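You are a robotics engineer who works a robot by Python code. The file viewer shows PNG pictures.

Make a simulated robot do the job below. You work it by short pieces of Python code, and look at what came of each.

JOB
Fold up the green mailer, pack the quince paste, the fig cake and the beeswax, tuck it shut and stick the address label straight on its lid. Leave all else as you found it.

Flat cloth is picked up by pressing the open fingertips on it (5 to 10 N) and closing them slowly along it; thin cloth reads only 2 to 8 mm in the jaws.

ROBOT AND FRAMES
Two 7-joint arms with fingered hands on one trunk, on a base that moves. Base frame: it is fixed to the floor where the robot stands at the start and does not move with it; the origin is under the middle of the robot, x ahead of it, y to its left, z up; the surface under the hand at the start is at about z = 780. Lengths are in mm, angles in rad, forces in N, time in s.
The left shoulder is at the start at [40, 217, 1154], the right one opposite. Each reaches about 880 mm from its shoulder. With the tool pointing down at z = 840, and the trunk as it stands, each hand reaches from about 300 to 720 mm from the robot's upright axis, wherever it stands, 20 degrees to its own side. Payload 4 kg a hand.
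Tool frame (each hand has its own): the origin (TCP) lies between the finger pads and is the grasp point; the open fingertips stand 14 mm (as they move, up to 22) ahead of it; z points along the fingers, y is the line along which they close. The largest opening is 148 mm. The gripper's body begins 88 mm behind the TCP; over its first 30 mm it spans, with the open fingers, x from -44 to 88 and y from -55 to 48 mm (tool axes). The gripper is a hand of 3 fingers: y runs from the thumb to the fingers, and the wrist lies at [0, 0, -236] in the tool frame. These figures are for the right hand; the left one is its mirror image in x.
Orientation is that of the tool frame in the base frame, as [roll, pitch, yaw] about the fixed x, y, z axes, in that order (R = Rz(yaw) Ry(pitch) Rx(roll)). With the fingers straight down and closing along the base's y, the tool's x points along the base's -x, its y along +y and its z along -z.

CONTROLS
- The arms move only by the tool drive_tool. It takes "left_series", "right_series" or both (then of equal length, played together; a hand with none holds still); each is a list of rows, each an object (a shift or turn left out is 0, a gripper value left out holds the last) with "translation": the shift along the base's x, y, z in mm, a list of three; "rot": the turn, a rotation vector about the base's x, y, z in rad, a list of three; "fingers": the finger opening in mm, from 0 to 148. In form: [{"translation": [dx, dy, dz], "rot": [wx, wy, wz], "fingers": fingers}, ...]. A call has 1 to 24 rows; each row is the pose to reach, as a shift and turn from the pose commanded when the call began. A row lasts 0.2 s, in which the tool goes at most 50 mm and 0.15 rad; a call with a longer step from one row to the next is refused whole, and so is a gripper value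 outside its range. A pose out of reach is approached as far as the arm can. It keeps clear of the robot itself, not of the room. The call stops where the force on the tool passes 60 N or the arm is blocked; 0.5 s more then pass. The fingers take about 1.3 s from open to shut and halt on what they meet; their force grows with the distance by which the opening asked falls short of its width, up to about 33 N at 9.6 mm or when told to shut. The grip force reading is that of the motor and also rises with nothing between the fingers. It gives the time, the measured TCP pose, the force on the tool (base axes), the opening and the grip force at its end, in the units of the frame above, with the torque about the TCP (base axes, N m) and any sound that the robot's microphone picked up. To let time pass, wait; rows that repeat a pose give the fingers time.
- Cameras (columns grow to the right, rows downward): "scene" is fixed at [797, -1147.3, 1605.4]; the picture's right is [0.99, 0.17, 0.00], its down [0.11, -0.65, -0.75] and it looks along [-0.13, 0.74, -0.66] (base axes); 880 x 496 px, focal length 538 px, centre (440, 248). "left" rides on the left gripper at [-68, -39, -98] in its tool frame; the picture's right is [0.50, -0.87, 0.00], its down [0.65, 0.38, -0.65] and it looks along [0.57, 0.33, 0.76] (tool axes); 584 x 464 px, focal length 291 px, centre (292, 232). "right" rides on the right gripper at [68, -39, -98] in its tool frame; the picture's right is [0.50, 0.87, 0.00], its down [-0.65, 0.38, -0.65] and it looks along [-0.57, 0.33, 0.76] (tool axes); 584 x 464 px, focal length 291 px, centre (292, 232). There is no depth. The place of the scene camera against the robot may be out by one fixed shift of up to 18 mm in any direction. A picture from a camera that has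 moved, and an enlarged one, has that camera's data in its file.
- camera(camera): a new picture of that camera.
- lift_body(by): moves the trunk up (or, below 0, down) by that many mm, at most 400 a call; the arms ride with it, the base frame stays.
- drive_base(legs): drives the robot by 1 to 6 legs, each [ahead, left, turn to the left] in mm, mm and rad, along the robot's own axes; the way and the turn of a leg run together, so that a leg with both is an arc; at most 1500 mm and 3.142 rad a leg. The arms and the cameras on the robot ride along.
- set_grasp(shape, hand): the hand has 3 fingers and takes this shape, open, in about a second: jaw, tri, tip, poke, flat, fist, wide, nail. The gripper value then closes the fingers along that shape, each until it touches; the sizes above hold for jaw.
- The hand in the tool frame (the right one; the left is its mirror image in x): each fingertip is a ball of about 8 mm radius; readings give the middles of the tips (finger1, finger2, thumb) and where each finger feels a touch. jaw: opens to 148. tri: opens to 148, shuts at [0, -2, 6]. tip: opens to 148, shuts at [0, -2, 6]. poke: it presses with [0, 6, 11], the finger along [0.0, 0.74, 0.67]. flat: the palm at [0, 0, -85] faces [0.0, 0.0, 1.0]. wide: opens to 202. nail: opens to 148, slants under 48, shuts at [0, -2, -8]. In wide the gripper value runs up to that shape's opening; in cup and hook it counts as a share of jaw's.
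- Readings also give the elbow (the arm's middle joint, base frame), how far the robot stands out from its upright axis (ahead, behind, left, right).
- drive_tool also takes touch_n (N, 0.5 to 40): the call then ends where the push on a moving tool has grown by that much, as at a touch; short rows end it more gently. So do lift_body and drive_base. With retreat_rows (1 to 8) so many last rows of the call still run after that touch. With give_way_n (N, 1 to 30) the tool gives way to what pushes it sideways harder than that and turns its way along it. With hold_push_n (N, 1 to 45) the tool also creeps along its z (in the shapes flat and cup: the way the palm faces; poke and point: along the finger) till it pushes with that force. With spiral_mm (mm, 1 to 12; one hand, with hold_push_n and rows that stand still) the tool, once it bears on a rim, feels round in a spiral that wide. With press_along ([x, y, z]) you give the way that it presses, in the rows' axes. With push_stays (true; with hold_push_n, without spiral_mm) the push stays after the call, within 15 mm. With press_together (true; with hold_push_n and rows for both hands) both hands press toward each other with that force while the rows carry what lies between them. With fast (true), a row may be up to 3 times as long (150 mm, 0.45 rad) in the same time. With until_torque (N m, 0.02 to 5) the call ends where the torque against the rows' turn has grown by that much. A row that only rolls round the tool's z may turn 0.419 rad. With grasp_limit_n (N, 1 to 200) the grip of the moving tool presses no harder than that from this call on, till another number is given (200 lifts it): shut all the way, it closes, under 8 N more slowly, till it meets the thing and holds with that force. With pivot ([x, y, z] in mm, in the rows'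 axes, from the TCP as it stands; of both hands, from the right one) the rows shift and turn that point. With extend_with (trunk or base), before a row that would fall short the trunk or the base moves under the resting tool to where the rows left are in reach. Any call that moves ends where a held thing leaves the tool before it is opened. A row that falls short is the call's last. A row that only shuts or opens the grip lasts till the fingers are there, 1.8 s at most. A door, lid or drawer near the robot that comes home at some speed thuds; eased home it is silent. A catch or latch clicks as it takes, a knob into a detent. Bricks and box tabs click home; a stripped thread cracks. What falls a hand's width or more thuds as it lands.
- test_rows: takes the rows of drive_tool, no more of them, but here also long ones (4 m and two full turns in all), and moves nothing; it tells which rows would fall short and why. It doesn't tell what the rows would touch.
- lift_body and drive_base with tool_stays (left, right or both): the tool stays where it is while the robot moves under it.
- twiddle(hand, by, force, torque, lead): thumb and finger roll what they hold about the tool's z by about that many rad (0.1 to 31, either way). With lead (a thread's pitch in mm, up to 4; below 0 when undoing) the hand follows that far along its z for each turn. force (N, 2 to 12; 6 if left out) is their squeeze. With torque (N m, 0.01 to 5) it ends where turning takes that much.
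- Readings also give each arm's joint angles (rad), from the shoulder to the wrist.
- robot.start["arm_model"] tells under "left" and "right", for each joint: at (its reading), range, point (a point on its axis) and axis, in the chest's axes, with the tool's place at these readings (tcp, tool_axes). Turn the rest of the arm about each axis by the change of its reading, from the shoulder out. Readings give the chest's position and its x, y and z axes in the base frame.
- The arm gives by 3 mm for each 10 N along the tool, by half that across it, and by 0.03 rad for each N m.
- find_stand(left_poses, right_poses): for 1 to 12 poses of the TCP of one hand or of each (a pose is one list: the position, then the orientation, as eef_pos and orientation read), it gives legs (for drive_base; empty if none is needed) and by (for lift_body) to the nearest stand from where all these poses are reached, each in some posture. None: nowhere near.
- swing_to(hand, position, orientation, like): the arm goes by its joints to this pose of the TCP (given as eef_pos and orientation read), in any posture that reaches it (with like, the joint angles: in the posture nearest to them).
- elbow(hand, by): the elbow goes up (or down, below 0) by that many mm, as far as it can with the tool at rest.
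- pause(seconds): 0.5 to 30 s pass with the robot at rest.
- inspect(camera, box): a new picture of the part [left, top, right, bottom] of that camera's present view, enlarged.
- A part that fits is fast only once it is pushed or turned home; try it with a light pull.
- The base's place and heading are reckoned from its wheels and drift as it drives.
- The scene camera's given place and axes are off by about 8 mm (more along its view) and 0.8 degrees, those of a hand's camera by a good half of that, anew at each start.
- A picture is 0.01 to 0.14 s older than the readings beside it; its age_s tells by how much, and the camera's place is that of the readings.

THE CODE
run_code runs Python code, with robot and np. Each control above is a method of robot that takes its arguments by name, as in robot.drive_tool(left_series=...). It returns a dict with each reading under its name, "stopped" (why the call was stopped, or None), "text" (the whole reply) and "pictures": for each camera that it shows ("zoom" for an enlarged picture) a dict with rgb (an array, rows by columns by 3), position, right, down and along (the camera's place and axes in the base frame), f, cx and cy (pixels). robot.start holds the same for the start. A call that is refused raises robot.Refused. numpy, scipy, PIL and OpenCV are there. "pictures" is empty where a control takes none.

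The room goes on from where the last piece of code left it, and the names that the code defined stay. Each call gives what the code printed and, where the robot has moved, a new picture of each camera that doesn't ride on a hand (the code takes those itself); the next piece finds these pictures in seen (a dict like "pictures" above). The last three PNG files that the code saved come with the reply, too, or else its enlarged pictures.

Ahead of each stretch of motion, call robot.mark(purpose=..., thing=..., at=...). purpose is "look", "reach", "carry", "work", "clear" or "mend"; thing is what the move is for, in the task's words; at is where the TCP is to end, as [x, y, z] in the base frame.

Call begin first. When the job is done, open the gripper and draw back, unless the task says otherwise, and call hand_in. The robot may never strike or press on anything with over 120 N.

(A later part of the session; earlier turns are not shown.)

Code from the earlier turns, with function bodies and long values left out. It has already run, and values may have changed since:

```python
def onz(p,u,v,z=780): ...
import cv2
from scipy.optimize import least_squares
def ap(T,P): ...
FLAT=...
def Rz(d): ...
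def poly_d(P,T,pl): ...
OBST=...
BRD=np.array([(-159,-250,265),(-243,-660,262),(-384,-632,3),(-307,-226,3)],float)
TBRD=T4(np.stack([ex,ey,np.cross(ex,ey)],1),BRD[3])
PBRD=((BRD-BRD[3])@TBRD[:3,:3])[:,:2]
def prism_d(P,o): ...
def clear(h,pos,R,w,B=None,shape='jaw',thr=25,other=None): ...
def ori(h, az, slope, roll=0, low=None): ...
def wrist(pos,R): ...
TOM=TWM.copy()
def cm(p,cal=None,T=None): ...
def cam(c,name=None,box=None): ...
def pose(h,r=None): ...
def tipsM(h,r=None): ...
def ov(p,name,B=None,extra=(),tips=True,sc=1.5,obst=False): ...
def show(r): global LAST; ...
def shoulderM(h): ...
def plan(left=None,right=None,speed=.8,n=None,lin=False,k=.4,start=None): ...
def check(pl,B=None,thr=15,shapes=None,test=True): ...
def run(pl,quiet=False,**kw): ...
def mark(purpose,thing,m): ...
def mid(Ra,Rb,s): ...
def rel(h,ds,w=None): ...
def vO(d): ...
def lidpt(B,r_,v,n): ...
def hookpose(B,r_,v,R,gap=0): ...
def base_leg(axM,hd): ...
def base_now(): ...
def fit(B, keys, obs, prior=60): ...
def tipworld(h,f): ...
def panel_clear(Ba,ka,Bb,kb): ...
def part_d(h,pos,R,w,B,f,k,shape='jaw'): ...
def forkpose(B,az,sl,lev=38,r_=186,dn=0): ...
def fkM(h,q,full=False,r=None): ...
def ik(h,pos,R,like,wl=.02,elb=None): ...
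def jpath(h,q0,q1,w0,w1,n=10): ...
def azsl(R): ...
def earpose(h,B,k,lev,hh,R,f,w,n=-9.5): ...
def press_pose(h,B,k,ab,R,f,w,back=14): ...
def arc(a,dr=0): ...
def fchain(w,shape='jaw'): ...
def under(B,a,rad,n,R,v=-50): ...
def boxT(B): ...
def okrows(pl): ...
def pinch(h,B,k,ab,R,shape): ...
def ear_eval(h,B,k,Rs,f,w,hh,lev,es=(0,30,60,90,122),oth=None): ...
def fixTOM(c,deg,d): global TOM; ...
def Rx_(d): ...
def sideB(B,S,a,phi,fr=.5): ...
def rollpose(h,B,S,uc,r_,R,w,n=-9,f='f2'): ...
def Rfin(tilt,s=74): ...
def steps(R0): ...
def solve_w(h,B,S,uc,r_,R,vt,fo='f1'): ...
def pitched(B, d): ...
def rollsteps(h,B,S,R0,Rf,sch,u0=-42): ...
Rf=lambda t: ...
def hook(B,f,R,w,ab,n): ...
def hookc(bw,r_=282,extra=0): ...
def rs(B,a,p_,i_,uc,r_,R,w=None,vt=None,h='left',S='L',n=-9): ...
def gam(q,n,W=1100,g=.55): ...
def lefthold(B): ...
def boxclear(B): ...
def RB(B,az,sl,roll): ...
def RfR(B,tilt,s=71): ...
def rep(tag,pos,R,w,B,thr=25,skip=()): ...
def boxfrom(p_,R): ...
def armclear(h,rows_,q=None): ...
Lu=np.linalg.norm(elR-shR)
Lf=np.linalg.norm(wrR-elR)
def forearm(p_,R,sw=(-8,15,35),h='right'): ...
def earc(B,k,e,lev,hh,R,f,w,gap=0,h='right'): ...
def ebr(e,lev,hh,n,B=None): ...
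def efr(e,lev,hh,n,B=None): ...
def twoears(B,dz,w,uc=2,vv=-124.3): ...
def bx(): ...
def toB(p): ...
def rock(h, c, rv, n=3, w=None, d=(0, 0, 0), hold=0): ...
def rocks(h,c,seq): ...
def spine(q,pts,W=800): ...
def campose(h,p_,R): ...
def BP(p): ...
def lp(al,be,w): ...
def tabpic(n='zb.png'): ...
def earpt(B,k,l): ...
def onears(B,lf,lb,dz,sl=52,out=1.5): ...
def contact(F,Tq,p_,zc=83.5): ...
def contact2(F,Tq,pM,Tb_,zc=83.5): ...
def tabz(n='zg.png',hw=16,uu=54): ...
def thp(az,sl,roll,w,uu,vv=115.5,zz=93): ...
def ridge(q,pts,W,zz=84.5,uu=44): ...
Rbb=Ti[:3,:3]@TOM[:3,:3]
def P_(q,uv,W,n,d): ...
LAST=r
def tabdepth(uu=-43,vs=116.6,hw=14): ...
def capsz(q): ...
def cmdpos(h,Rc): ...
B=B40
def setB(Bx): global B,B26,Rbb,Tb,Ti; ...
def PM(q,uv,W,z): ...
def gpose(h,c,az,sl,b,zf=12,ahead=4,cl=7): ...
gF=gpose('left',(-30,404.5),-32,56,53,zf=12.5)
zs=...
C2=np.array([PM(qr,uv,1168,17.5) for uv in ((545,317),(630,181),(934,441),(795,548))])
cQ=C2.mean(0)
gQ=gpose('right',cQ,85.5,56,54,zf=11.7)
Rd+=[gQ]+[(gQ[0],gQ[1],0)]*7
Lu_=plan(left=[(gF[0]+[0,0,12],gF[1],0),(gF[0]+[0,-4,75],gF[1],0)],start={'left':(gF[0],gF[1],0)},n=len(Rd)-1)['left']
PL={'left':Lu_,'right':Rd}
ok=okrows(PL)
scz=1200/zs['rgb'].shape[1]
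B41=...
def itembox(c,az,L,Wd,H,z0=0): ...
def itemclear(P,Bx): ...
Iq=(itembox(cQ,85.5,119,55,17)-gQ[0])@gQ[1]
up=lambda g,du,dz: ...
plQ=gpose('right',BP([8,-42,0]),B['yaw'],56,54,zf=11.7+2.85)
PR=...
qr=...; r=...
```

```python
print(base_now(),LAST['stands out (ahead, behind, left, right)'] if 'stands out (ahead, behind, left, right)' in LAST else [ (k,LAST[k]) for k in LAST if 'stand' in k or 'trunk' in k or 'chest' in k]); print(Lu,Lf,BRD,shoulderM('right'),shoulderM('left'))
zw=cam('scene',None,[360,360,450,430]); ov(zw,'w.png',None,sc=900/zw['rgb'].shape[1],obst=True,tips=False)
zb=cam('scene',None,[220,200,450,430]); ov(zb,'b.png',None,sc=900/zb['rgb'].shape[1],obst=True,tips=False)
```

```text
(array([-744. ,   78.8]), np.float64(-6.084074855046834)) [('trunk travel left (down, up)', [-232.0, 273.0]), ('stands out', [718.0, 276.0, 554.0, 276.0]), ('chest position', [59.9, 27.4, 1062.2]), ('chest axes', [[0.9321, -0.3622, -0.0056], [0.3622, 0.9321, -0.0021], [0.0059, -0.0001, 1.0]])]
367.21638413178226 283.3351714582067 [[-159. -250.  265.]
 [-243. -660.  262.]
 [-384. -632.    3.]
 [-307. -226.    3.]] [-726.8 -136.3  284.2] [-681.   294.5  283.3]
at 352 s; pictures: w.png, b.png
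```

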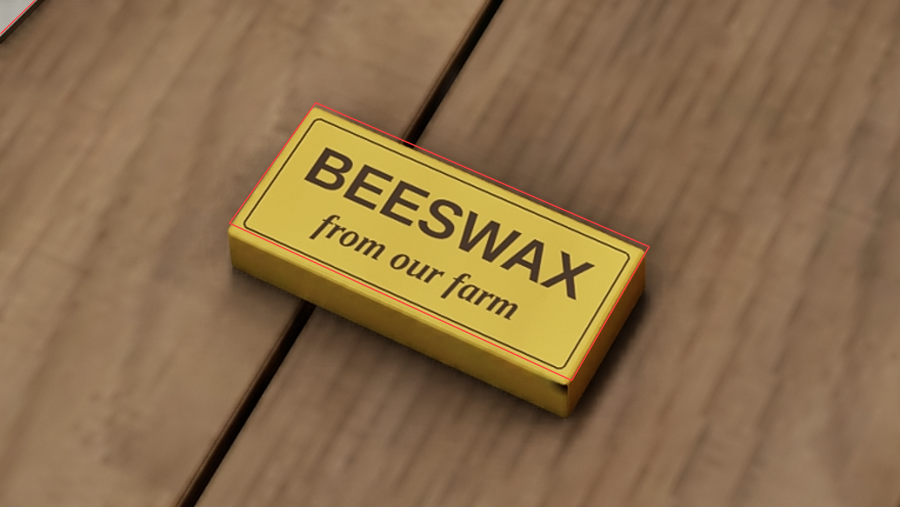

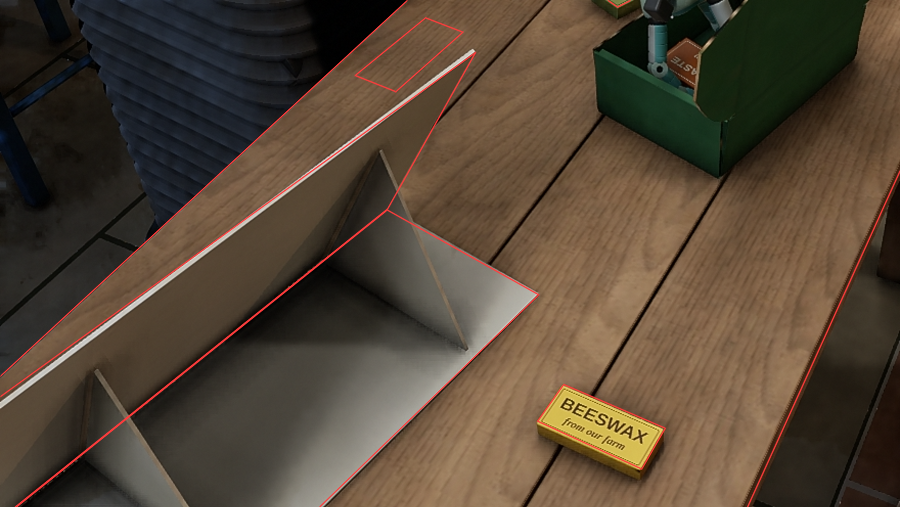

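```python
bt=[PM(zw,uv,900,0) for uv in ((646,284),(567,418),(232,267))]
for h_ in (16,18,20): print(h_,[(PM(zw,uv,900,h_)-b)[:2].round(1).tolist() for uv,b in zip(((645,250),(568,384),(230,230)),bt)])
C=np.array([PM(zw,uv,900,18) for uv in ((314,106),(645,250),(568,384),(230,230))]); cW=C.mean(0); azW=np.degrees(np.arctan2(*(C[1]-C[0]+C[2]-C[3])[1::-1])); print(C.round(1),cW,azW,np.linalg.norm(C[1]-C[0]),np.linalg.norm(C[1]-C[2]))
OBST['wax']=(C[:,:2],0,18)
def fore2(sh,p_,R,sw=(0,20,45,70)):
    wr=wrist(p_,R); d=np.linalg.norm(wr-sh); n=(wr-sh)/d; a=(Lu**2-Lf**2+d*d)/(2*d); rr=np.sqrt(max(Lu**2-a*a,0))
    e1=np.cross(n,[0,0,1.]); e1/=np.linalg.norm(e1); e2=np.cross(e1,n); out=[]
    rad=np.interp(np.linspace(0,1,12),[0,.3,.45,.7,1],[58,52,36,52,60])
    for s in np.radians(sw):
        el=sh+a*n+rr*(np.cos(s)*e1+np.sin(s)*e2); out.append(round((poly_d(np.linspace(wr,el,12),TBRD,PBRD)-rad).min()))
    return round(d),out
for hd in (25,30,35,40):
  for av in (80,130,180):
    sh=np.array([-752,av,284.])+Rz(hd)@[40,-216.6,0]
    s=''
    for az,sl in ((-91,40),(-85,40),(-85,48),(-80,40)):
        g=gpose('right',cW,az,sl,94,ahead=0); s+=str(fore2(sh,g[0],g[1]))
    print(hd,av,sh.round()[:2],s)
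for az,sl in ((-91,40),(-85,40),(-85,48)):
    g=gpose('right',cW,az,sl,94,ahead=0); print(az,sl,g[2],wrist(*g[:2]).round(),clear('right',*g,B,thr=60))
```

```text
16 [[0.2, -1.0], [0.8, -0.5], [0.7, 0.1]]
18 [[0.8, -2.2], [1.4, -1.6], [1.5, -1.0]]
20 [[1.4, -3.4], [1.9, -2.8], [2.3, -2.1]]
[[ -46.5 -342.9   18. ]
 [  47.1 -346.2   18. ]
 [  46.2 -387.2   18. ]
 [ -47.5 -383.6   18. ]] [  -0.2 -365.    18. ] -2.0837050879811083 93.67492123014706 41.04625167849345
25 80 [-624.  -99.] (642, [-13, -9, 2, 15])(625, [-33, -27, -12, 9])(629, [-39, -31, -22, -6])(611, [-37, -30, -16, 6])
25 130 [-624.  -49.] (651, [39, 39, 39, 39])(635, [-6, -2, 9, 25])(641, [-13, -9, 0, 11])(622, [-19, -12, 1, 20])
25 180 [-624.    1.] (665, [53, 53, 53, 53])(648, [36, 37, 41, 46])(657, [33, 33, 33, 33])(636, [10, 14, 23, 36])
30 80 [-609.  -88.] (629, [-30, -22, -7, 12])(612, [-42, -34, -16, 9])(617, [-41, -35, -27, -3])(599, [-39, -35, -19, 7])
30 130 [-609.  -38.] (640, [2, 7, 17, 30])(623, [-17, -11, 4, 24])(630, [-24, -18, -7, 9])(610, [-25, -16, -2, 20])
30 180 [-609.   12.] (654, [57, 57, 57, 57])(638, [16, 19, 29, 43])(647, [16, 18, 23, 30])(625, [2, 7, 19, 36])
35 80 [-595.  -74.] (618, [-38, -28, -12, 13])(601, [-47, -38, -18, 11])(606, [-43, -36, -26, 1])(588, [-41, -37, -21, 9])
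35 130 [-595.  -24.] (630, [-8, -2, 11, 30])(613, [-22, -16, 1, 25])(621, [-29, -22, -9, 11])(601, [-28, -19, -3, 21])
35 180 [-595.   26.] (645, [35, 37, 43, 52])(630, [9, 13, 25, 43])(639, [5, 8, 16, 28])(617, [-2, 4, 17, 36])
40 80 [-582.  -60.] (608, [-41, -30, -13, 15])(592, [-49, -39, -19, 14])(598, [-44, -36, -24, 6])(579, [-41, -38, -21, 12])
40 130 [-582.  -10.] (622, [-13, -6, 9, 31])(606, [-24, -17, 1, 27])(614, [-31, -23, -10, 14])(593, [-29, -20, -3, 23])
40 180 [-582.   40.] (639, [26, 29, 38, 52])(623, [7, 11, 25, 44])(633, [1, 5, 15, 29])(611, [-3, 4, 17, 38])
-91 40 127.18706697459584 [   3. -200.  191.] [(-1, 'f1tip', 'table'), (-1, 'f2tip', 'table'), (6, 'f1', 'wax'), (6, 'f2', 'wax'), (36, 'wrist', 'wR')]
-85 40 127.18706697459584 [ -15. -200.  191.] [(-1, 'f1tip', 'table'), (-1, 'f2tip', 'table'), (5, 'f2', 'wax'), (6, 'f1tip', 'wax'), (32, 'wrist', 'wR')]
-85 48 127.18706697459584 [ -12. -227.  213.] [(0, 'f1tip', 'table'), (0, 'f2tip', 'table'), (5, 'f2', 'wax'), (6, 'f1tip', 'wax'), (58, 'wrist', 'wR')]
at 352 s; pictures: none, as the robot has not moved
```

```python
sc=cam('scene'); zf_=-ap(np.linalg.inv(TOM),[0,0,0])[2]; print('floor z',zf_,'start',ap(TOM,[0,0,0]).round(),np.degrees(np.arctan2(TOM[1,0],TOM[0,0])))
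zc=cam('scene',None,[0,60,330,400]); gam(zc,'c.png',1000,.45)
def fore3(h,sh,p_,R,Bx,sw=(0,20,45)):
    wr=wrist(p_,R); d=np.linalg.norm(wr-sh); n=(wr-sh)/d; a=(Lu**2-Lf**2+d*d)/(2*d); rr=np.sqrt(max(Lu**2-a*a,0))
    e1=np.cross(n,[0,0,1.]); e1/=np.linalg.norm(e1); e2=np.cross(e1,n); e1=e1 if h=='right' else -e1; o1=[];o2=[]; T=boxT(Bx)
    rad=np.interp(np.linspace(0,1,12),[0,.3,.45,.7,1],[58,52,36,52,60])
    for s in np.radians(sw):
        el=sh+a*n+rr*(np.cos(s)*e1+np.sin(s)*e2); P=np.linspace(wr,el,12)
        o1.append((poly_d(P,TBRD,PBRD)-rad).min()); o2.append(min((poly_d(P,T[k],FLAT[k])-rad).min() for k in ('wR','lid','tuck','sR')))
    return round(d),round(min(o1)),round(min(o2))
for hd in (-25,-30,-35,-40):
  for av in (-120,-160,-200):
    sh=np.array([-752,av,284.])+Rz(hd)@[40,216.6,0]
    s=''
    for az,sl in ((-92,56),(-86,48),(-86,56),(-82,48),(-82,56)):
        g=gpose('left',cW,az,sl,94,ahead=0); s+=str(fore3('left',sh,g[0],g[1],B))
    print(hd,av,sh.round()[:2],s)
```

```text
floor z -779.245816029518 start [-789.   41. -779.] 15.172659344306707
-25 -120 [-624.   59.] (704, 29, 65)(681, 48, 42)(694, 26, 69)(673, 42, 46)(688, 23, 73)
-25 -160 [-624.   19.] (688, 20, 69)(666, 39, 45)(677, 17, 73)(657, 36, 49)(671, 15, 76)
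-25 -200 [-624.  -21.] (673, 9, 74)(652, 28, 48)(662, 8, 76)(643, 42, 43)(655, 5, 79)
-30 -120 [-609.   48.] (686, 27, 66)(663, 46, 43)(676, 24, 69)(655, 43, 47)(669, 22, 73)
-30 -160 [-609.    8.] (669, 17, 70)(647, 48, 40)(659, 15, 74)(639, 49, 38)(652, 13, 76)
-30 -200 [-609.  -32.] (654, 5, 74)(634, 52, 34)(644, 22, 66)(625, 49, 35)(637, 27, 64)
-35 -120 [-595.   34.] (667, 24, 67)(645, 56, 34)(657, 22, 70)(636, 53, 33)(651, 20, 74)
-35 -160 [-595.   -6.] (651, 13, 71)(630, 58, 28)(641, 33, 60)(621, 54, 29)(634, 33, 59)
-35 -200 [-595.  -46.] (637, 31, 58)(617, 58, 26)(626, 37, 56)(608, 53, 28)(619, 35, 56)
-40 -120 [-582.   20.] (650, 28, 63)(627, 63, 23)(639, 40, 56)(619, 58, 25)(633, 38, 55)
-40 -160 [-582.  -20.] (634, 41, 53)(613, 63, 21)(623, 44, 51)(604, 57, 23)(617, 41, 52)
-40 -200 [-582.  -60.] (620, 43, 51)(600, 62, 21)(609, 44, 50)(591, 56, 24)(602, 41, 51)
at 352 s; pictures: c.png
```

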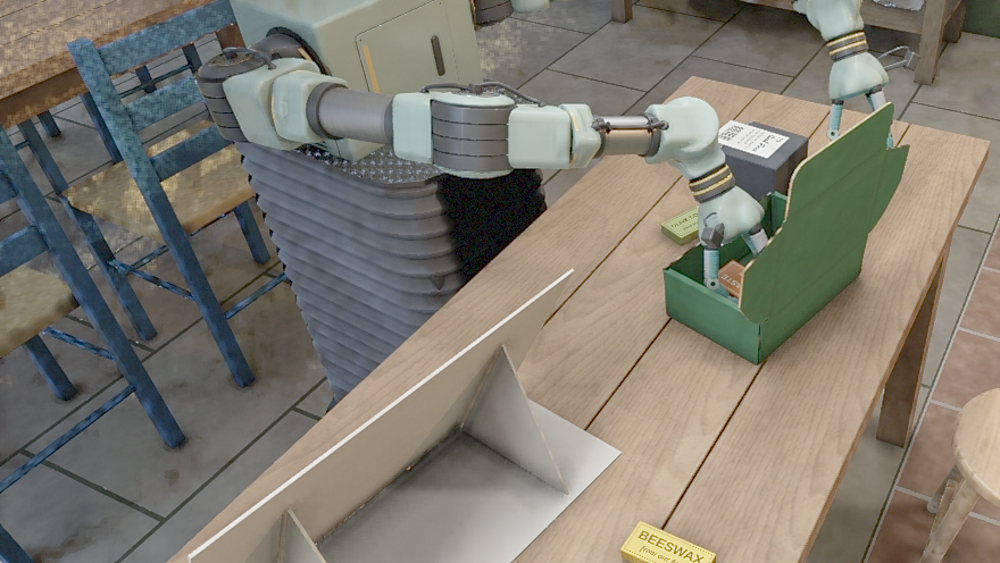

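```python
print('chair feet',[PM(zc,uv,1000,zf_).round() for uv in ((245,385),(177,447),(262,260),(147,338))])
pr_,Rr_=pose('right'); pl_,Rl_=pose('left'); cr=PR['right'][-1][0]; Rq=plQ[1]
del OBST['quince'],OBST['fig']
OBST['quince']=(np.array([BP([9+a*59.5,-41+b*27.5,0])[:2] for a,b in ((-1,-1),(1,-1),(1,1),(-1,1))]),0,20)
parkR=(np.array([-430,-130,190.]),ori('right',10,50,0),50)
dn=plQ[0]+[0,0,.5]
R1=[(cr,Rq,0),(cr*.55+dn*.45,Rq,0),(cr*.12+dn*.88,Rq,0),(dn,Rq,0),(dn,Rq,0),(dn,Rq,40),(dn,Rq,72),(dn+[0,0,1],Rq,78),(dn+[0,0,2],Rq,78)]
R2=plan(right=[(dn+Rbb.T@[-6,0,30],Rq,78),(dn+Rbb.T@[-28,0,104],Rq,70),(dn+Rbb.T@[-130,-70,150],mid(Rq,parkR[1],.4),55),parkR],start={'right':R1[-1]},speed=.8)['right']
If=(itembox((-30,404.5),-32,98,53,20)-gF[0])@gF[1]
plF=gpose('left',BP([14,40,0]),B['yaw'],56,53,zf=12.5+2.85); cl=Lu_[-1][0]
L2=plan(left=[(cl+[-45,-50,45],mid(gF[1],plF[1],.3),0),up(plF,-35,118)[0:1]+(mid(gF[1],plF[1],.8),0)][:1]+[(up(plF,-32,118)[0]+Rbb.T@[0,85,0],mid(gF[1],plF[1],.8),0),up(plF,-18,104),up(plF,-4,58),up(plF,0,22)],start={'left':(cl,gF[1],0)},speed=.55)['left']
Rall=R1+R2[1:]; Lall=[L2[0]]*9+L2[1:]
n=max(len(Rall),len(Lall)); Rall+=[Rall[-1]]*(n-len(Rall)); Lall+=[Lall[-1]]*(n-len(Lall)); PL={'left':Lall,'right':Rall}
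for i in range(n): 
    p,R,w=Lall[i]; print(i,p.round(),clear('left',p,R,62,B,thr=22,other=('right',*Rall[i][:2],max(62,Rall[i][2])))[:2],itemclear(If@R.T+p,B)[:1],'|',Rall[i][0].round(),clear('right',*Rall[i][:2],max(62,Rall[i][2]),B,thr=12)[:2])
print(okrows(PL)); print(clear('left',plF[0],plF[1],76,B,thr=20))
```

```text
chair feet [array([-1466.,    90.,  -779.]), array([-1451.,  -126.,  -779.]), array([-1824.,   491.,  -779.]), array([-1837.,   110.,  -779.])]
0 [-16. 392. 103.] [] [(58, 'disp')] | [-66.  45.  53.] [(8, 'f2tip', 'quince'), (9, 'f1tip', 'quince')]
1 [-16. 392. 103.] [] [(58, 'disp')] | [-66.  45.  43.] [(0, 'f2tip', 'quince'), (1, 'f1tip', 'quince')]
2 [-16. 392. 103.] [] [(58, 'disp')] | [-66.  45.  34.] [(-4, 'f2tip', 'quince'), (-2, 'f1tip', 'quince')]
3 [-16. 392. 103.] [] [(58, 'disp')] | [-66.  45.  31.] [(-4, 'f2tip', 'quince'), (-2, 'f1tip', 'quince')]
4 [-16. 392. 103.] [] [(58, 'disp')] | [-66.  45.  31.] [(-4, 'f2tip', 'quince'), (-2, 'f1tip', 'quince')]
5 [-16. 392. 103.] [] [(58, 'disp')] | [-66.  45.  31.] [(-4, 'f2tip', 'quince'), (-2, 'f1tip', 'quince')]
6 [-16. 392. 103.] [] [(58, 'disp')] | [-66.  45.  31.] [(1, 'f2tip', 'quince'), (2, 'f1tip', 'base')]
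7 [-16. 392. 103.] [] [(58, 'disp')] | [-66.  45.  32.] [(2, 'f1tip', 'base'), (2, 'f2tip', 'base')]
8 [-16. 392. 103.] [] [(58, 'disp')] | [-66.  45.  33.] [(3, 'f1tip', 'base'), (3, 'f2tip', 'base')]
9 [-31. 382. 118.] [] [(45, 'disp')] | [-71.  47.  57.] []
10 [-47. 369. 134.] [] [(40, 'disp')] | [-78.  49.  88.] []
11 [-59. 352. 146.] [] [(43, 'disp')] | [-87.  52. 122.] []
12 [-60. 330. 148.] [] [(46, 'disp')] | [-104.   51.  145.] []
13 [-57. 301. 149.] [] [(50, 'disp')] | [-137.   41.  163.] []
14 [-53. 268. 149.] [] [(43, 'pL')] | [-180.   24.  176.] []
15 [-49. 233. 149.] [] [(37, 'iL')] | [-220.    6.  182.] []
16 [-49. 199. 149.] [] [(36, 'iL')] | [-257.  -12.  184.] []
17 [-53. 159. 145.] [] [(37, 'iL')] | [-292.  -32.  186.] []
18 [-57. 132. 138.] [] [(46, 'fw')] | [-326.  -53.  188.] []
19 [-53. 126. 123.] [] [(41, 'lid')] | [-358.  -74.  189.] []
20 [-44. 124.  94.] [(20, 'thtip', 'lid')] [(29, 'bw')] | [-386.  -95.  190.] []
21 [-41. 124.  72.] [(15, 'thtip', 'lid'), (16, 'thtip', 'bw')] [(23, 'bw')] | [-410. -114.  190.] []
22 [-39. 123.  53.] [(12, 'thtip', 'bw'), (14, 'th', 'lid')] [(20, 'bw')] | [-430. -130.  190.] []
(False, 'right hand would fall short: row 19, 20, 21, 22 (row 19: joint 4 at its end (1 is at the shoulder); short by 25.0 mm and 0.017 rad; the last pose is in reach with the trunk moved by -150.0 mm; with ex')
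[(0, 'f2', 'quince'), (1, 'f1tip', 'base'), (1, 'f2tip', 'base'), (4, 'f1tip', 'table'), (4, 'f2tip', 'table'), (4, 'thtip', 'bw'), (12, 'th', 'lid'), (15, 'f1', 'iL'), (18, 'f1', 'eFL')]
at 352 s; pictures: scene
```

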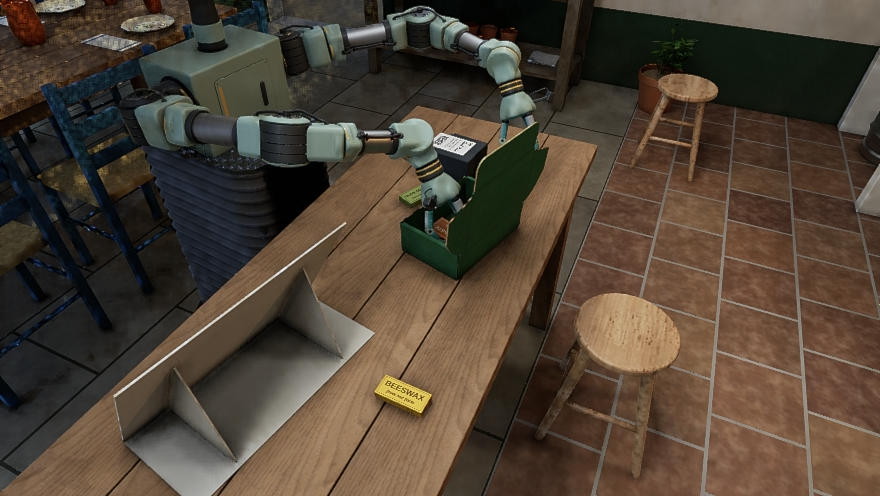

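```python
parkR=(np.array([-325,-110,140.]),ori('right',10,66,0),50)
R2=plan(right=[(dn+Rbb.T@[-6,0,30],Rq,78),(dn+Rbb.T@[-28,0,100],Rq,70),(dn+Rbb.T@[-120,-90,125],mid(Rq,parkR[1],.5),55),parkR],start={'right':R1[-1]},speed=.75)['right']
plF=gpose('left',BP([11,43,0]),B['yaw'],56,53,zf=12.5+2.85)
L2=plan(left=[(cl+[-45,-50,45],mid(gF[1],plF[1],.3),0),(up(plF,-32,116)[0]+Rbb.T@[0,85,0],mid(gF[1],plF[1],.8),0),up(plF,-16,102),up(plF,-4,58),up(plF,0,20)],start={'left':(cl,gF[1],0)},speed=.6)['left']
Rall=R1+R2[1:]; Lall=[L2[0]]*9+L2[1:]
n=max(len(Rall),len(Lall)); Rall+=[Rall[-1]]*(n-len(Rall)); Lall+=[Lall[-1]]*(n-len(Lall)); PL={'left':Lall,'right':Rall}
for i in range(9,n): 
    p,R,w=Lall[i]; print(i,clear('left',p,R,62,B,thr=22,other=('right',*Rall[i][:2],max(62,Rall[i][2])))[:2],itemclear(If@R.T+p,B)[:1],'|',clear('right',*Rall[i][:2],max(62,Rall[i][2]),B,thr=20)[:2],forearm(*Rall[i][:2]))
ok=okrows(PL); print(ok,n)
if ok[0]:
    mark('carry','quince paste, then fig cake, into the mailer',plF[0]); r=run(PL); bx()
    ql=cam('left'); ov(ql,'l.png',B,sc=2,tips=False,obst=True)
```

```text
9 [] [(45, 'disp')] | [(12, 'f1', 'iR'), (12, 'f2tip', 'quince')] 126
10 [] [(40, 'disp')] | [(17, 'f1', 'iR'), (17, 'f1', 'pR')] 132
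11 [] [(44, 'disp')] | [] 140
12 [] [(46, 'disp')] | [] 140
13 [] [(52, 'disp')] | [] 137
14 [] [(37, 'pL')] | [] 140
15 [] [(35, 'iL')] | [] 146
16 [] [(32, 'iL')] | [] 153
17 [] [(44, 'fw')] | [] 163
18 [] [(40, 'fw')] | [] 175
19 [] [(32, 'bw')] | [] 187
20 [(16, 'f1', 'iL'), (16, 'f1', 'pL')] [(26, 'bw')] | [] 198
21 [(14, 'f1', 'iL'), (15, 'thtip', 'bw')] [(23, 'bw')] | [] 198
(True, 'every row is in reach') 22
t 363.5 stopped: None
  left [-42.  127.9  49.5] F [ 0.2 -0.4 -1.6] w 29.6 g 11.7 q [1.75, 0.42, -2.01, 1.45, -2.18, 1.02, 0.81] elb [-328.  380.  332.]
  right [-323.8 -112.3  138.2] F [ 0.9 -0.6 -0.1] w 50.5 g 0.1 q [2.06, 0.75, -1.9, 2.36, -2.15, 1.46, 0.95] elb [-493. -391.  412.]
   ['left_touch: [[-27.1, 16.4, 5.5], [28.2, 16.7, 5.0], [0.0, 1.9, 9.3]]', "left joints allow a turn about the tool's z of: [4.014, -2.793]", "right joints allow a turn about the tool's z of: [2.793, -4.189]"]
left tcp [27.1, 43.9, 49.5] {'f1': [17.1, 75.8, 35.3], 'f2': [16.3, 10.6, 35.5], 'th': [31.5, 43.2, 49.0]}
right tcp [-183.8, -260.6, 138.2] {'f1': [-182.1, -292.2, 125.3], 'f2': [-207.2, -240.1, 126.2], 'th': [-154.9, -247.7, 146.0]}
at 363 s; pictures: scene, l.png
```

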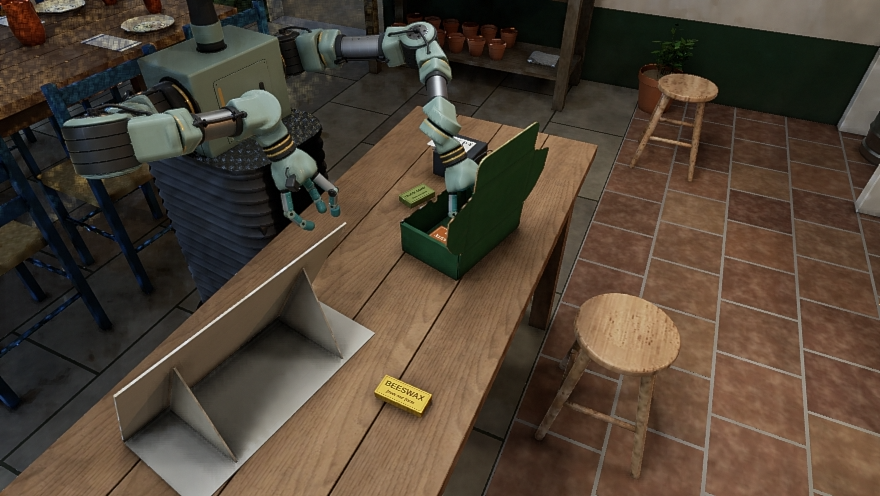

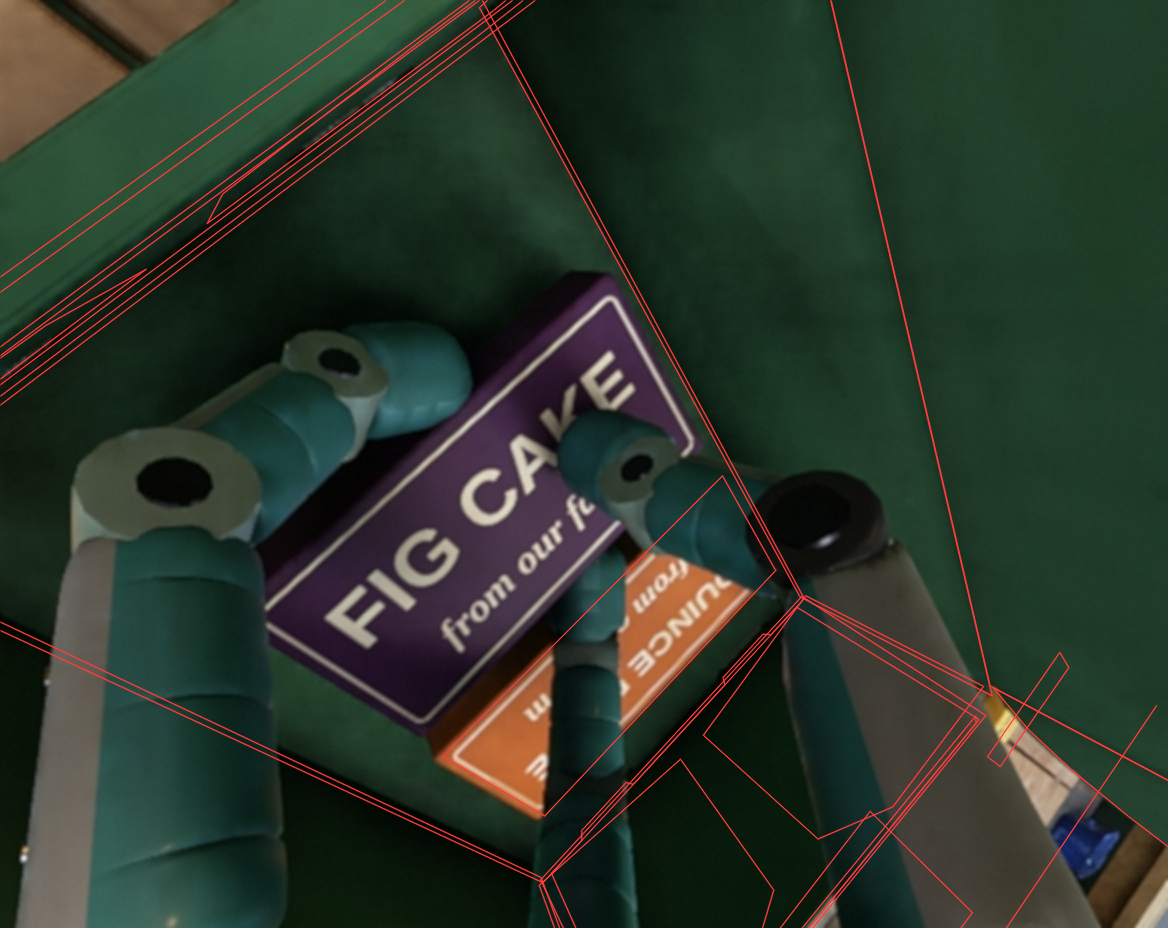

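```python
OBST['quince']=(np.array([BP([8+a*59.5,-38.5+b*27.5,0])[:2] for a,b in ((-1,-1),(1,-1),(1,1),(-1,1))]),0,20.5)
OBST['fig']=(np.array([BP([12+a*49,44+b*26.5,0])[:2] for a,b in ((-1,-1),(1,-1),(1,1),(-1,1))]),0,23)
pl_,Rl_=pose('left'); Rq=plF[1]; cl=L2[-1][0]; dn=cl+[0,0,33-pl_[2]]+Rbb.T@[0,1,0]
waitL=(np.array([-150,-65,195.]),ori('left',-50,54,0),60)
L1=[(cl,Rq,0),(cl*.5+dn*.5,Rq,0),(cl*.1+dn*.9,Rq,0),(dn,Rq,0),(dn,Rq,0),(dn,Rq,40),(dn,Rq,70),(dn+[0,0,1.5],Rq,74),(dn+[0,0,3],Rq,74)]
L3=plan(left=[(dn+Rbb.T@[-5,0,30],Rq,74),(dn+Rbb.T@[-28,-4,100],Rq,68),(dn+Rbb.T@[-60,-80,150],mid(Rq,waitL[1],.5),62),waitL],start={'left':L1[-1]},speed=.75)['left']
PL={'left':L1+L3[1:]}; check({'left':L3},B,thr=40,test=False); ok=okrows(PL); print(ok)
if ok[0]:
    mark('carry','fig cake',dn); r=run({'left':L1},quiet=True); print(r['stopped'],r['left_width'],r['left_touch'] if 'left_touch' in r else '')
    mark('reach','beeswax',waitL[0]); r=run({'left':L3})
    ql=cam('left'); ov(ql,'l.png',B,sc=2,tips=False,obst=True)
    qr=cam('right'); ov(qr,'r.png',B,sc=2,tips=False,obst=True)
```

```text
rows 10
left reach max 532 [((3, 0), ('f1tip', 'fig')), ((3, 0), ('f2tip', 'fig')), ((5, 0), ('f2', 'quince')), ((8, 0), ('f1tip', 'base')), ((8, 0), ('f2tip', 'base')), ((9, 0), ('thtip', 'bw')), ((11, 0), ('f1', 'iL')), ((11, 0), ('f1tip', 'table')), ((11, 0), ('f2tip', 'table')), ((11, 1), ('f1', 'pL'))]
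(True, 'every row is in reach')
None 79.3 [None, [59.9, 34.5, -2.9], None]
t 374.2 stopped: None
  left [-150.8  -64.9  197.1] F [ 0.   1.1 -0.8] w 60.3 g 0.0 q [1.94, 0.22, -1.79, 1.5, -1.82, 1.07, 0.3] elb [-341.  304.  412.]
  right [-324.3 -112.   138.7] F [-0.6  0.3  0.6] w 50.5 g 0.1 q [2.07, 0.74, -1.89, 2.36, -2.14, 1.46, 0.94] elb [-496. -392.  415.]
   ["left joints allow a turn about the tool's z of: [3.316, -3.316]"]
at 374 s; pictures: scene, l.png, r.png
```

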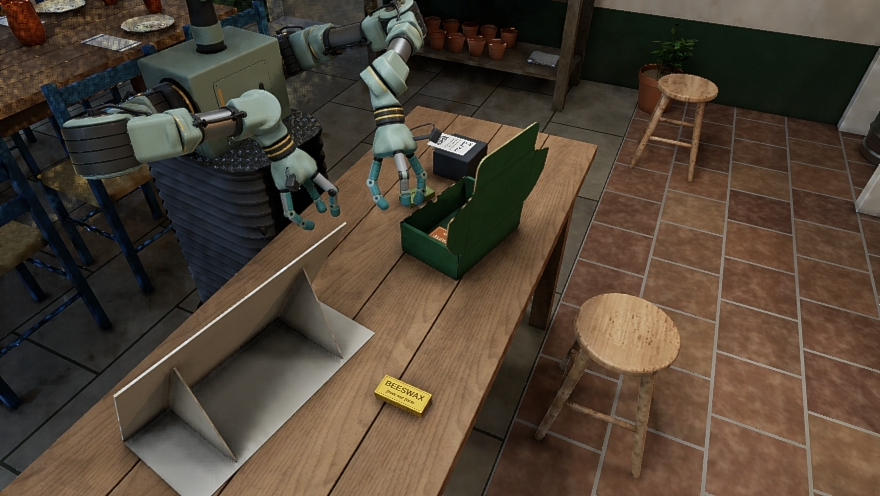

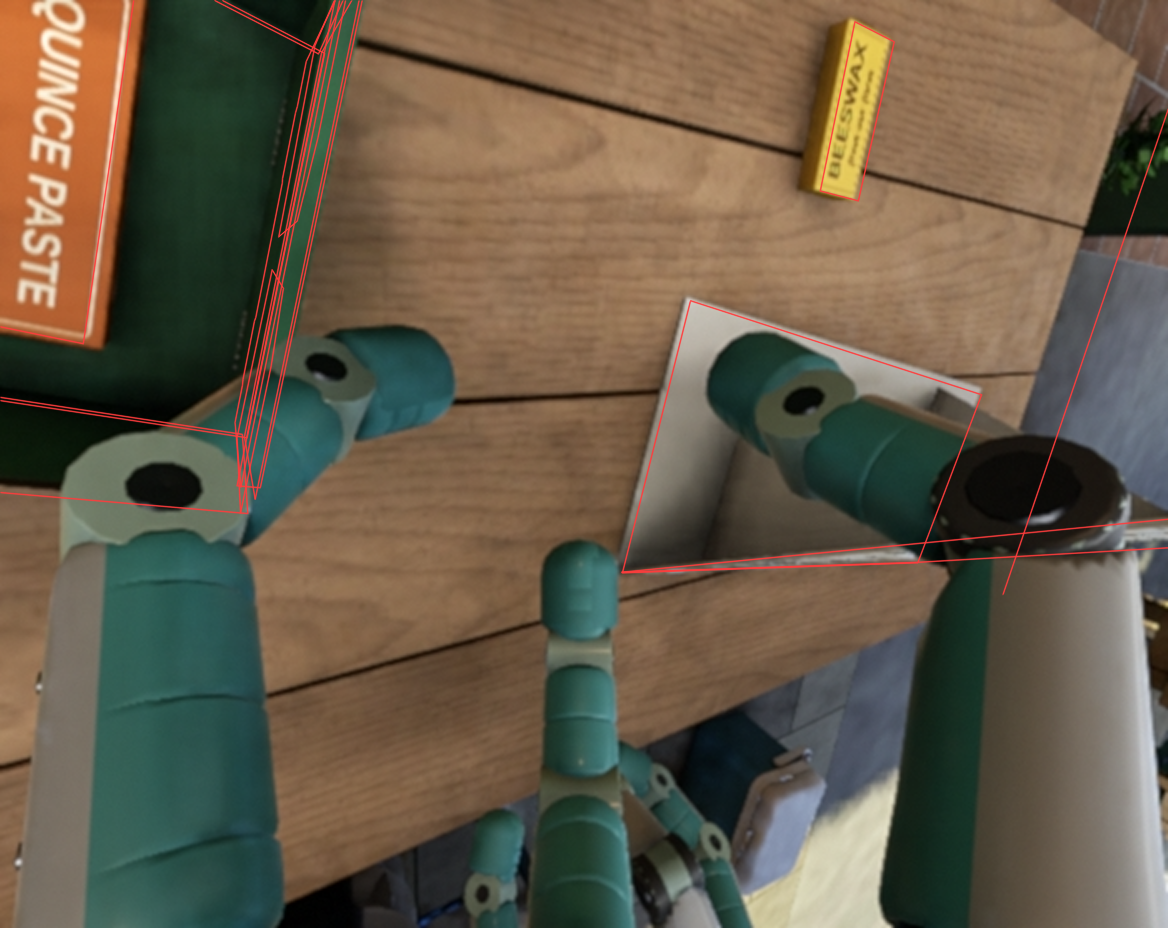

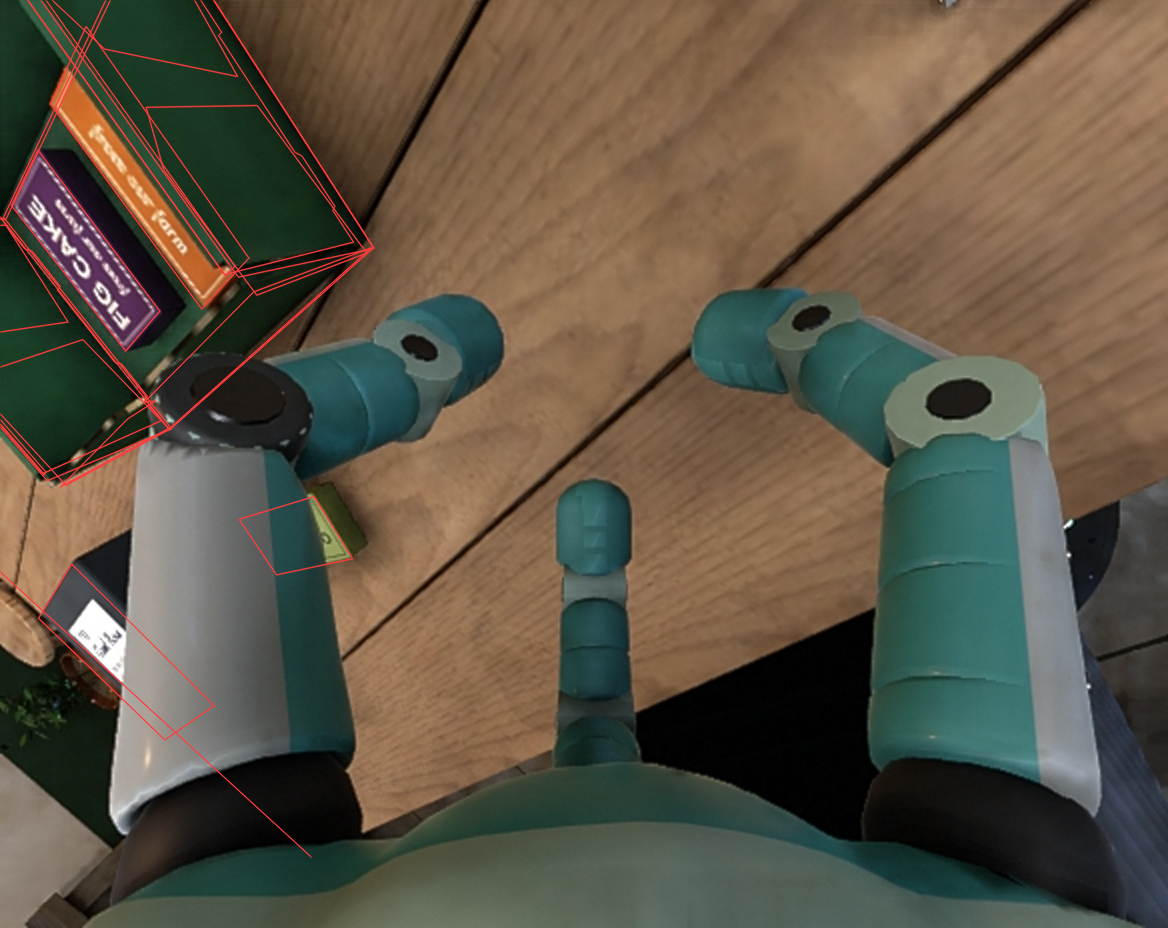

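```python
qref=ql
def legs(path):
    a,h=base_now(); out=[]
    for b,hb in path:
        d=Rz(-h)[:2,:2]@(np.array(b,float)-a); t=np.radians(hb-h)
        V=np.eye(2) if abs(t)<1e-4 else np.array([[np.sin(t),-(1-np.cos(t))],[1-np.cos(t),np.sin(t)]])/t
        x=np.linalg.solve(V,d); out.append([float(x[0]),float(x[1]),float(t)])
        print('  ',[( (a+Rz(h)[:2,:2]@(np.array([[np.sin(t*s),-(1-np.cos(t*s))],[1-np.cos(t*s),np.sin(t*s)]])/t)@x).round().tolist(),round(h+np.degrees(t*s))) for s in (.25,.5,.75,1)])
        a,h=np.array(b,float),hb
    return out
LG=legs([((-764,-50),-21),((-757,-180),-38)]); print(LG, base_leg((-764,-50),-21))
mark('reach','beeswax',waitL[0])
r=robot.drive_base(legs=LG,tool_stays='left'); show(r); print(base_now())
ql=cam('left'); ov(ql,'l.png',B,sc=2,tips=False,obst=True)
```

```text
[([-746.0, 46.0], -10), ([-750.0, 14.0], -14), ([-756.0, -18.0], -17), ([-764.0, -50.0], -21)]
   [([-759.0, -82.0], -25), ([-756.0, -115.0], -30), ([-755.0, -147.0], -34), ([-757.0, -180.0], -38)]
[[10.726687989742063, -130.24817271167586, -0.2603320047604452], [70.36537614149485, -110.10269922425053, -0.29670597283903605]] [10.726687989742043, -130.24817271167583, -0.26033200476044516]
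t 380.3 stopped: None
  left [-152.   -57.7  195.6] F [-0.3  1.1 -0.1] w 60.3 g 0.0 q [2.3, 1.68, -1.85, 2.13, -2.05, 1.65, -0.23] elb [-372.  268.  269.]
  right [-496.5 -553.2  138.7] F [0.3 0.1 0.1] w 50.5 g 0.0 q [2.06, 0.74, -1.89, 2.35, -2.15, 1.46, 0.94] elb [-788. -704.  410.]
(array([-757.7, -170.2]), np.float64(-37.42486624870287))
at 380 s; pictures: scene, l.png
```

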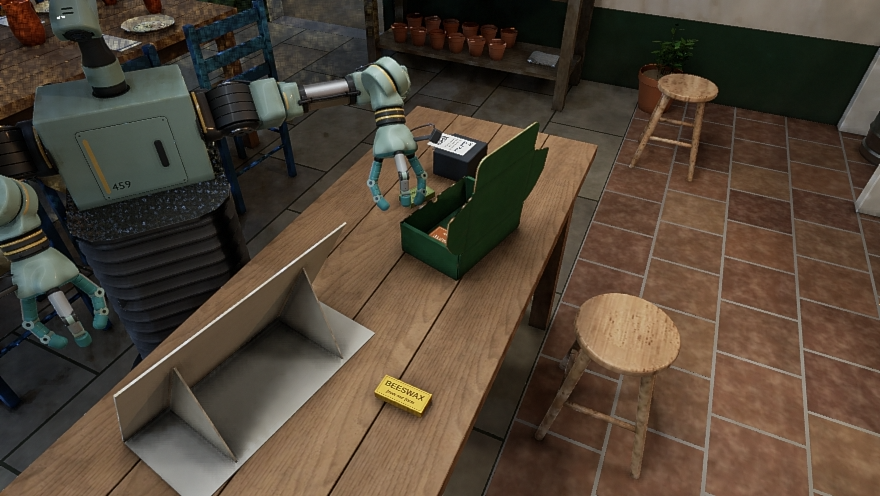

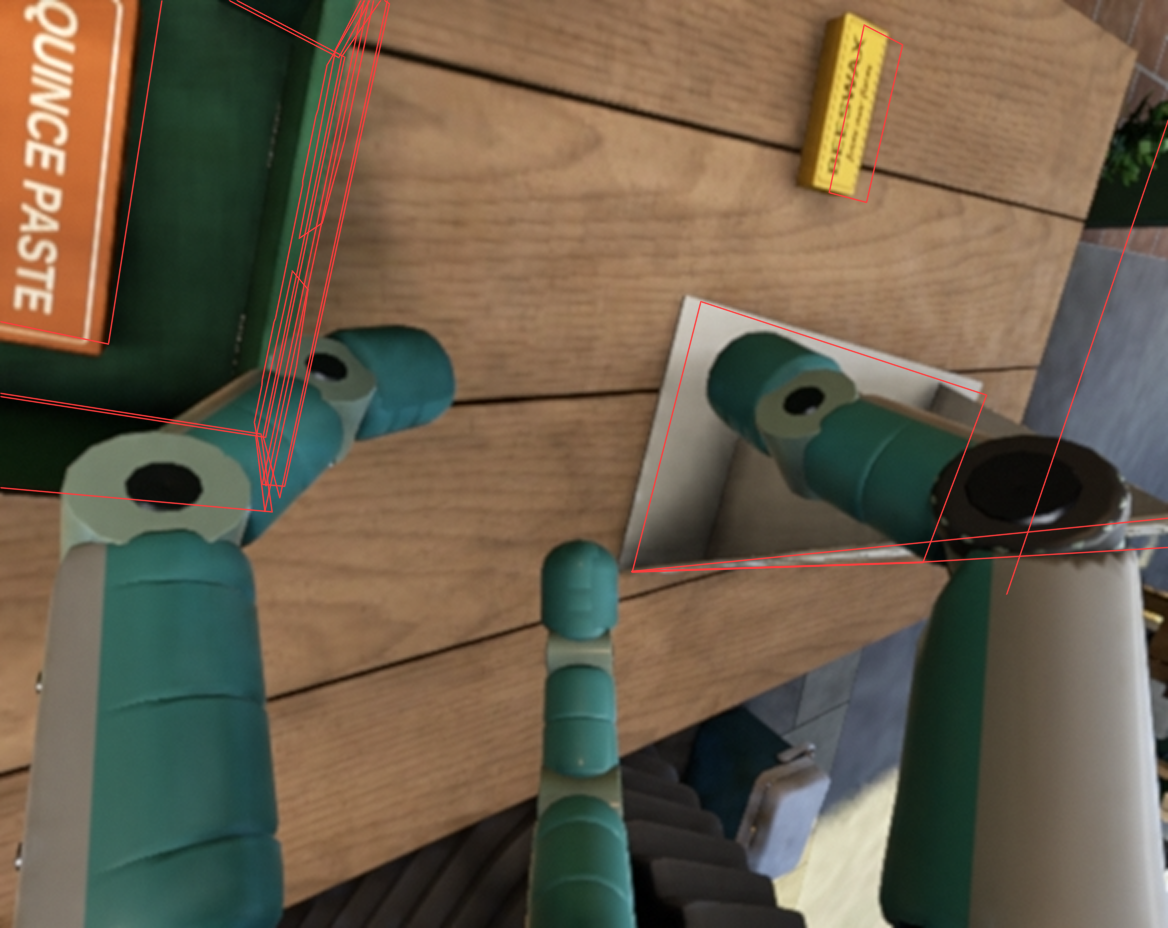

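```python
def odo(q0,q1,polys,apply=True):
    g0=cv2.cvtColor(q0['rgb'],cv2.COLOR_RGB2GRAY); g1=cv2.cvtColor(q1['rgb'],cv2.COLOR_RGB2GRAY); X0=[];X1=[]
    for poly,z_ in polys:
        m=np.zeros_like(g0); cv2.fillPoly(m,[(np.array(poly)/2).astype(np.int32)],255)
        p0=cv2.goodFeaturesToTrack(g0,60,.02,6,mask=m); p1,st_,er=cv2.calcOpticalFlowPyrLK(g0,g1,p0,None,winSize=(17,17),maxLevel=2)
        for a,b,s in zip(p0[:,0],p1[:,0],st_[:,0]):
            if s: X0.append(onz(cm(q0),a[0],a[1],z_)[:2]); X1.append(onz(cm(q1),b[0],b[1],z_)[:2])
    X0=np.array(X0);X1=np.array(X1); c=X1.mean(0)
    s=least_squares(lambda x:((X1-c)@Rz(x[0])[:2,:2].T+c+x[1:]-X0).ravel(),[0,0,0],loss='soft_l1',f_scale=1)
    print(len(X0),c.round(),s.x.round(2),np.median(abs(s.fun)).round(2))
    if apply: fixTOM(c,s.x[0],s.x[1:])
odo(qref,ql,[([(380,20),(790,20),(790,220),(1050,260),(1020,380),(690,280),(610,520),(470,520),(470,320),(330,300)],0),([(10,10),(125,10),(95,340),(10,325)],20),([(830,20),(890,40),(855,195),(820,190)],18)])
print(base_now(),shoulderM('left'))
gW=gpose('left',cW,-87,52,94,zf=11.5,ahead=0,cl=7); preW=(gW[0]+[0,14,48],gW[1],gW[2]+4)
pl_,Rl_=pose('left')
PL=plan(left=[(np.array([-95,-165,170.]),ori('left',-64,53,0),85),(np.array([-30,-290,125.]),ori('left',-80,52,0),115),preW],speed=.62)
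check(PL,B,thr=60)
q_=np.array(LAST['left_joint angles'])
for p,R,w in PL['left'][4:]+[gW]: print(p.round(),fore3('left',shoulderM('left'),p,R,B,sw=(-20,0,20,45)))
ac,qq=armclear('left',PL['left']+[gW]); print([a[0] for a in ac],ac[-1],qq.round(2))
print(okrows({'left':PL['left']+[gW]}))
```

```text
134 [ -62. -177.] [ -0.6  -0.1 -10. ] 0.37
(array([-757.7, -172.7]), np.float64(-38.044992800189014)) [-591.4  -25.7  284.6]
rows 12
left reach max 618 [((12, 5), ('f1', 'wR')), ((25, 6), ('palm', 'wR')), ((32, 12), ('f1tip', 'wax')), ((33, 12), ('f2tip', 'wax')), ((43, 3), ('cam', 'tuck')), ((44, 3), ('f1tip', 'wR')), ((46, 6), ('wrist', 'wR')), ((47, 12), ('f1tip', 'table')), ((47, 12), ('f2tip', 'table')), ((49, 5), ('cam', 'wR'))]
every row is in reach
[ -98. -160.  172.] (436, 177, 109)
[ -82. -189.  163.] (460, 152, 85)
[ -65. -219.  152.] (486, 129, 65)
[ -49. -250.  141.] (514, 110, 54)
[ -35. -279.  130.] (541, 97, 51)
[ -23. -307.  117.] (564, 90, 45)
[ -13. -332.  105.] (585, 81, 38)
[  -5. -354.   93.] (604, 71, 37)
[   1. -372.   83.] (618, 61, 42)
[   1. -386.   35.] (626, 50, 39)
[265, 248, 227, 203, 177, 152, 129, 110, 97, 90, 83, 73, 63, 58] (58, 4, np.float64(0.0), [-229.0, -77.0, 262.0]) [ 1.5  0.6 -1.7  0.7 -1.2  1.1 -1.3]
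(True, 'every row is in reach')
at 380 s; pictures: scene
```

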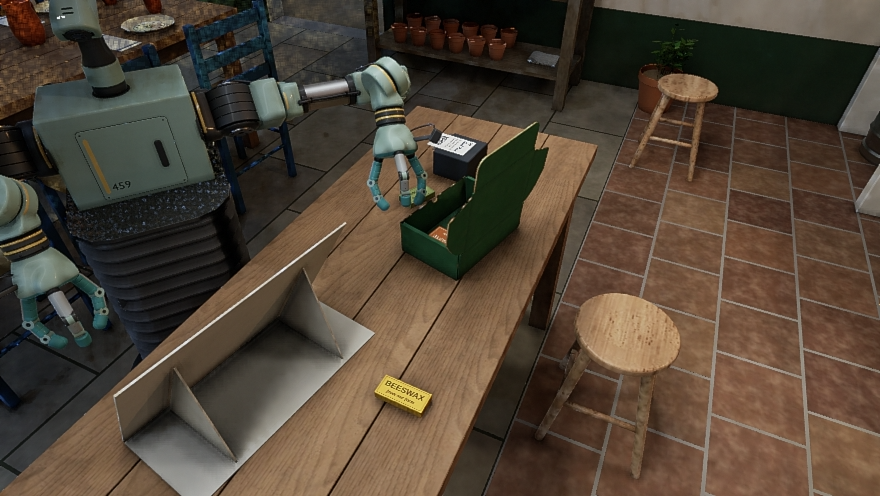

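```python
PL=plan(left=[(np.array([-112,-180,172.]),ori('left',-62,53,0),72),(np.array([-42,-298,125.]),ori('left',-79,52,0),112),preW],speed=.6)
check(PL,B,thr=60); print([fore3('left',shoulderM('left'),p,R,B,sw=(-20,0,20,45))[1:] for p,R,w in PL['left'][4:]])
if okrows(PL)[0]:
    mark('reach','beeswax',gW[0]); r=run(PL)
    ql=cam('left'); ov(ql,'l.png',None,sc=2,tips=False,obst=True)
```

```text
rows 13
left reach max 618 [((32, 13), ('f1tip', 'wax')), ((33, 13), ('f2tip', 'wax')), ((39, 6), ('f1', 'wR')), ((47, 7), ('palm', 'wR')), ((47, 13), ('f1tip', 'table')), ((47, 13), ('f2tip', 'table')), ((57, 6), ('f2', 'board')), ((58, 10), ('wrist', 'wR')), ((59, 5), ('cam', 'wR'))]
every row is in reach
[(177, 139), (151, 121), (126, 101), (104, 84), (88, 71), (80, 61), (77, 48), (74, 42), (68, 39), (61, 42)]
t 384.0 stopped: None
  left [  -0.7 -374.2   84.7] F [0.1 0.7 0.8] w 128.4 g 0.0 q [1.61, 0.69, -1.75, 0.84, -1.26, 1.18, -1.21] elb [-227.  -46.  294.]
  right [-501.4 -557.8  137.5] F [ 0.7 -0.  -0.5] w 50.5 g 0.1 q [2.05, 0.74, -1.9, 2.36, -2.16, 1.46, 0.95] elb [-793. -710.  411.]
   ["left joints allow a turn about the tool's z of: [1.745, -4.363]"]
at 384 s; pictures: scene, l.png
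```

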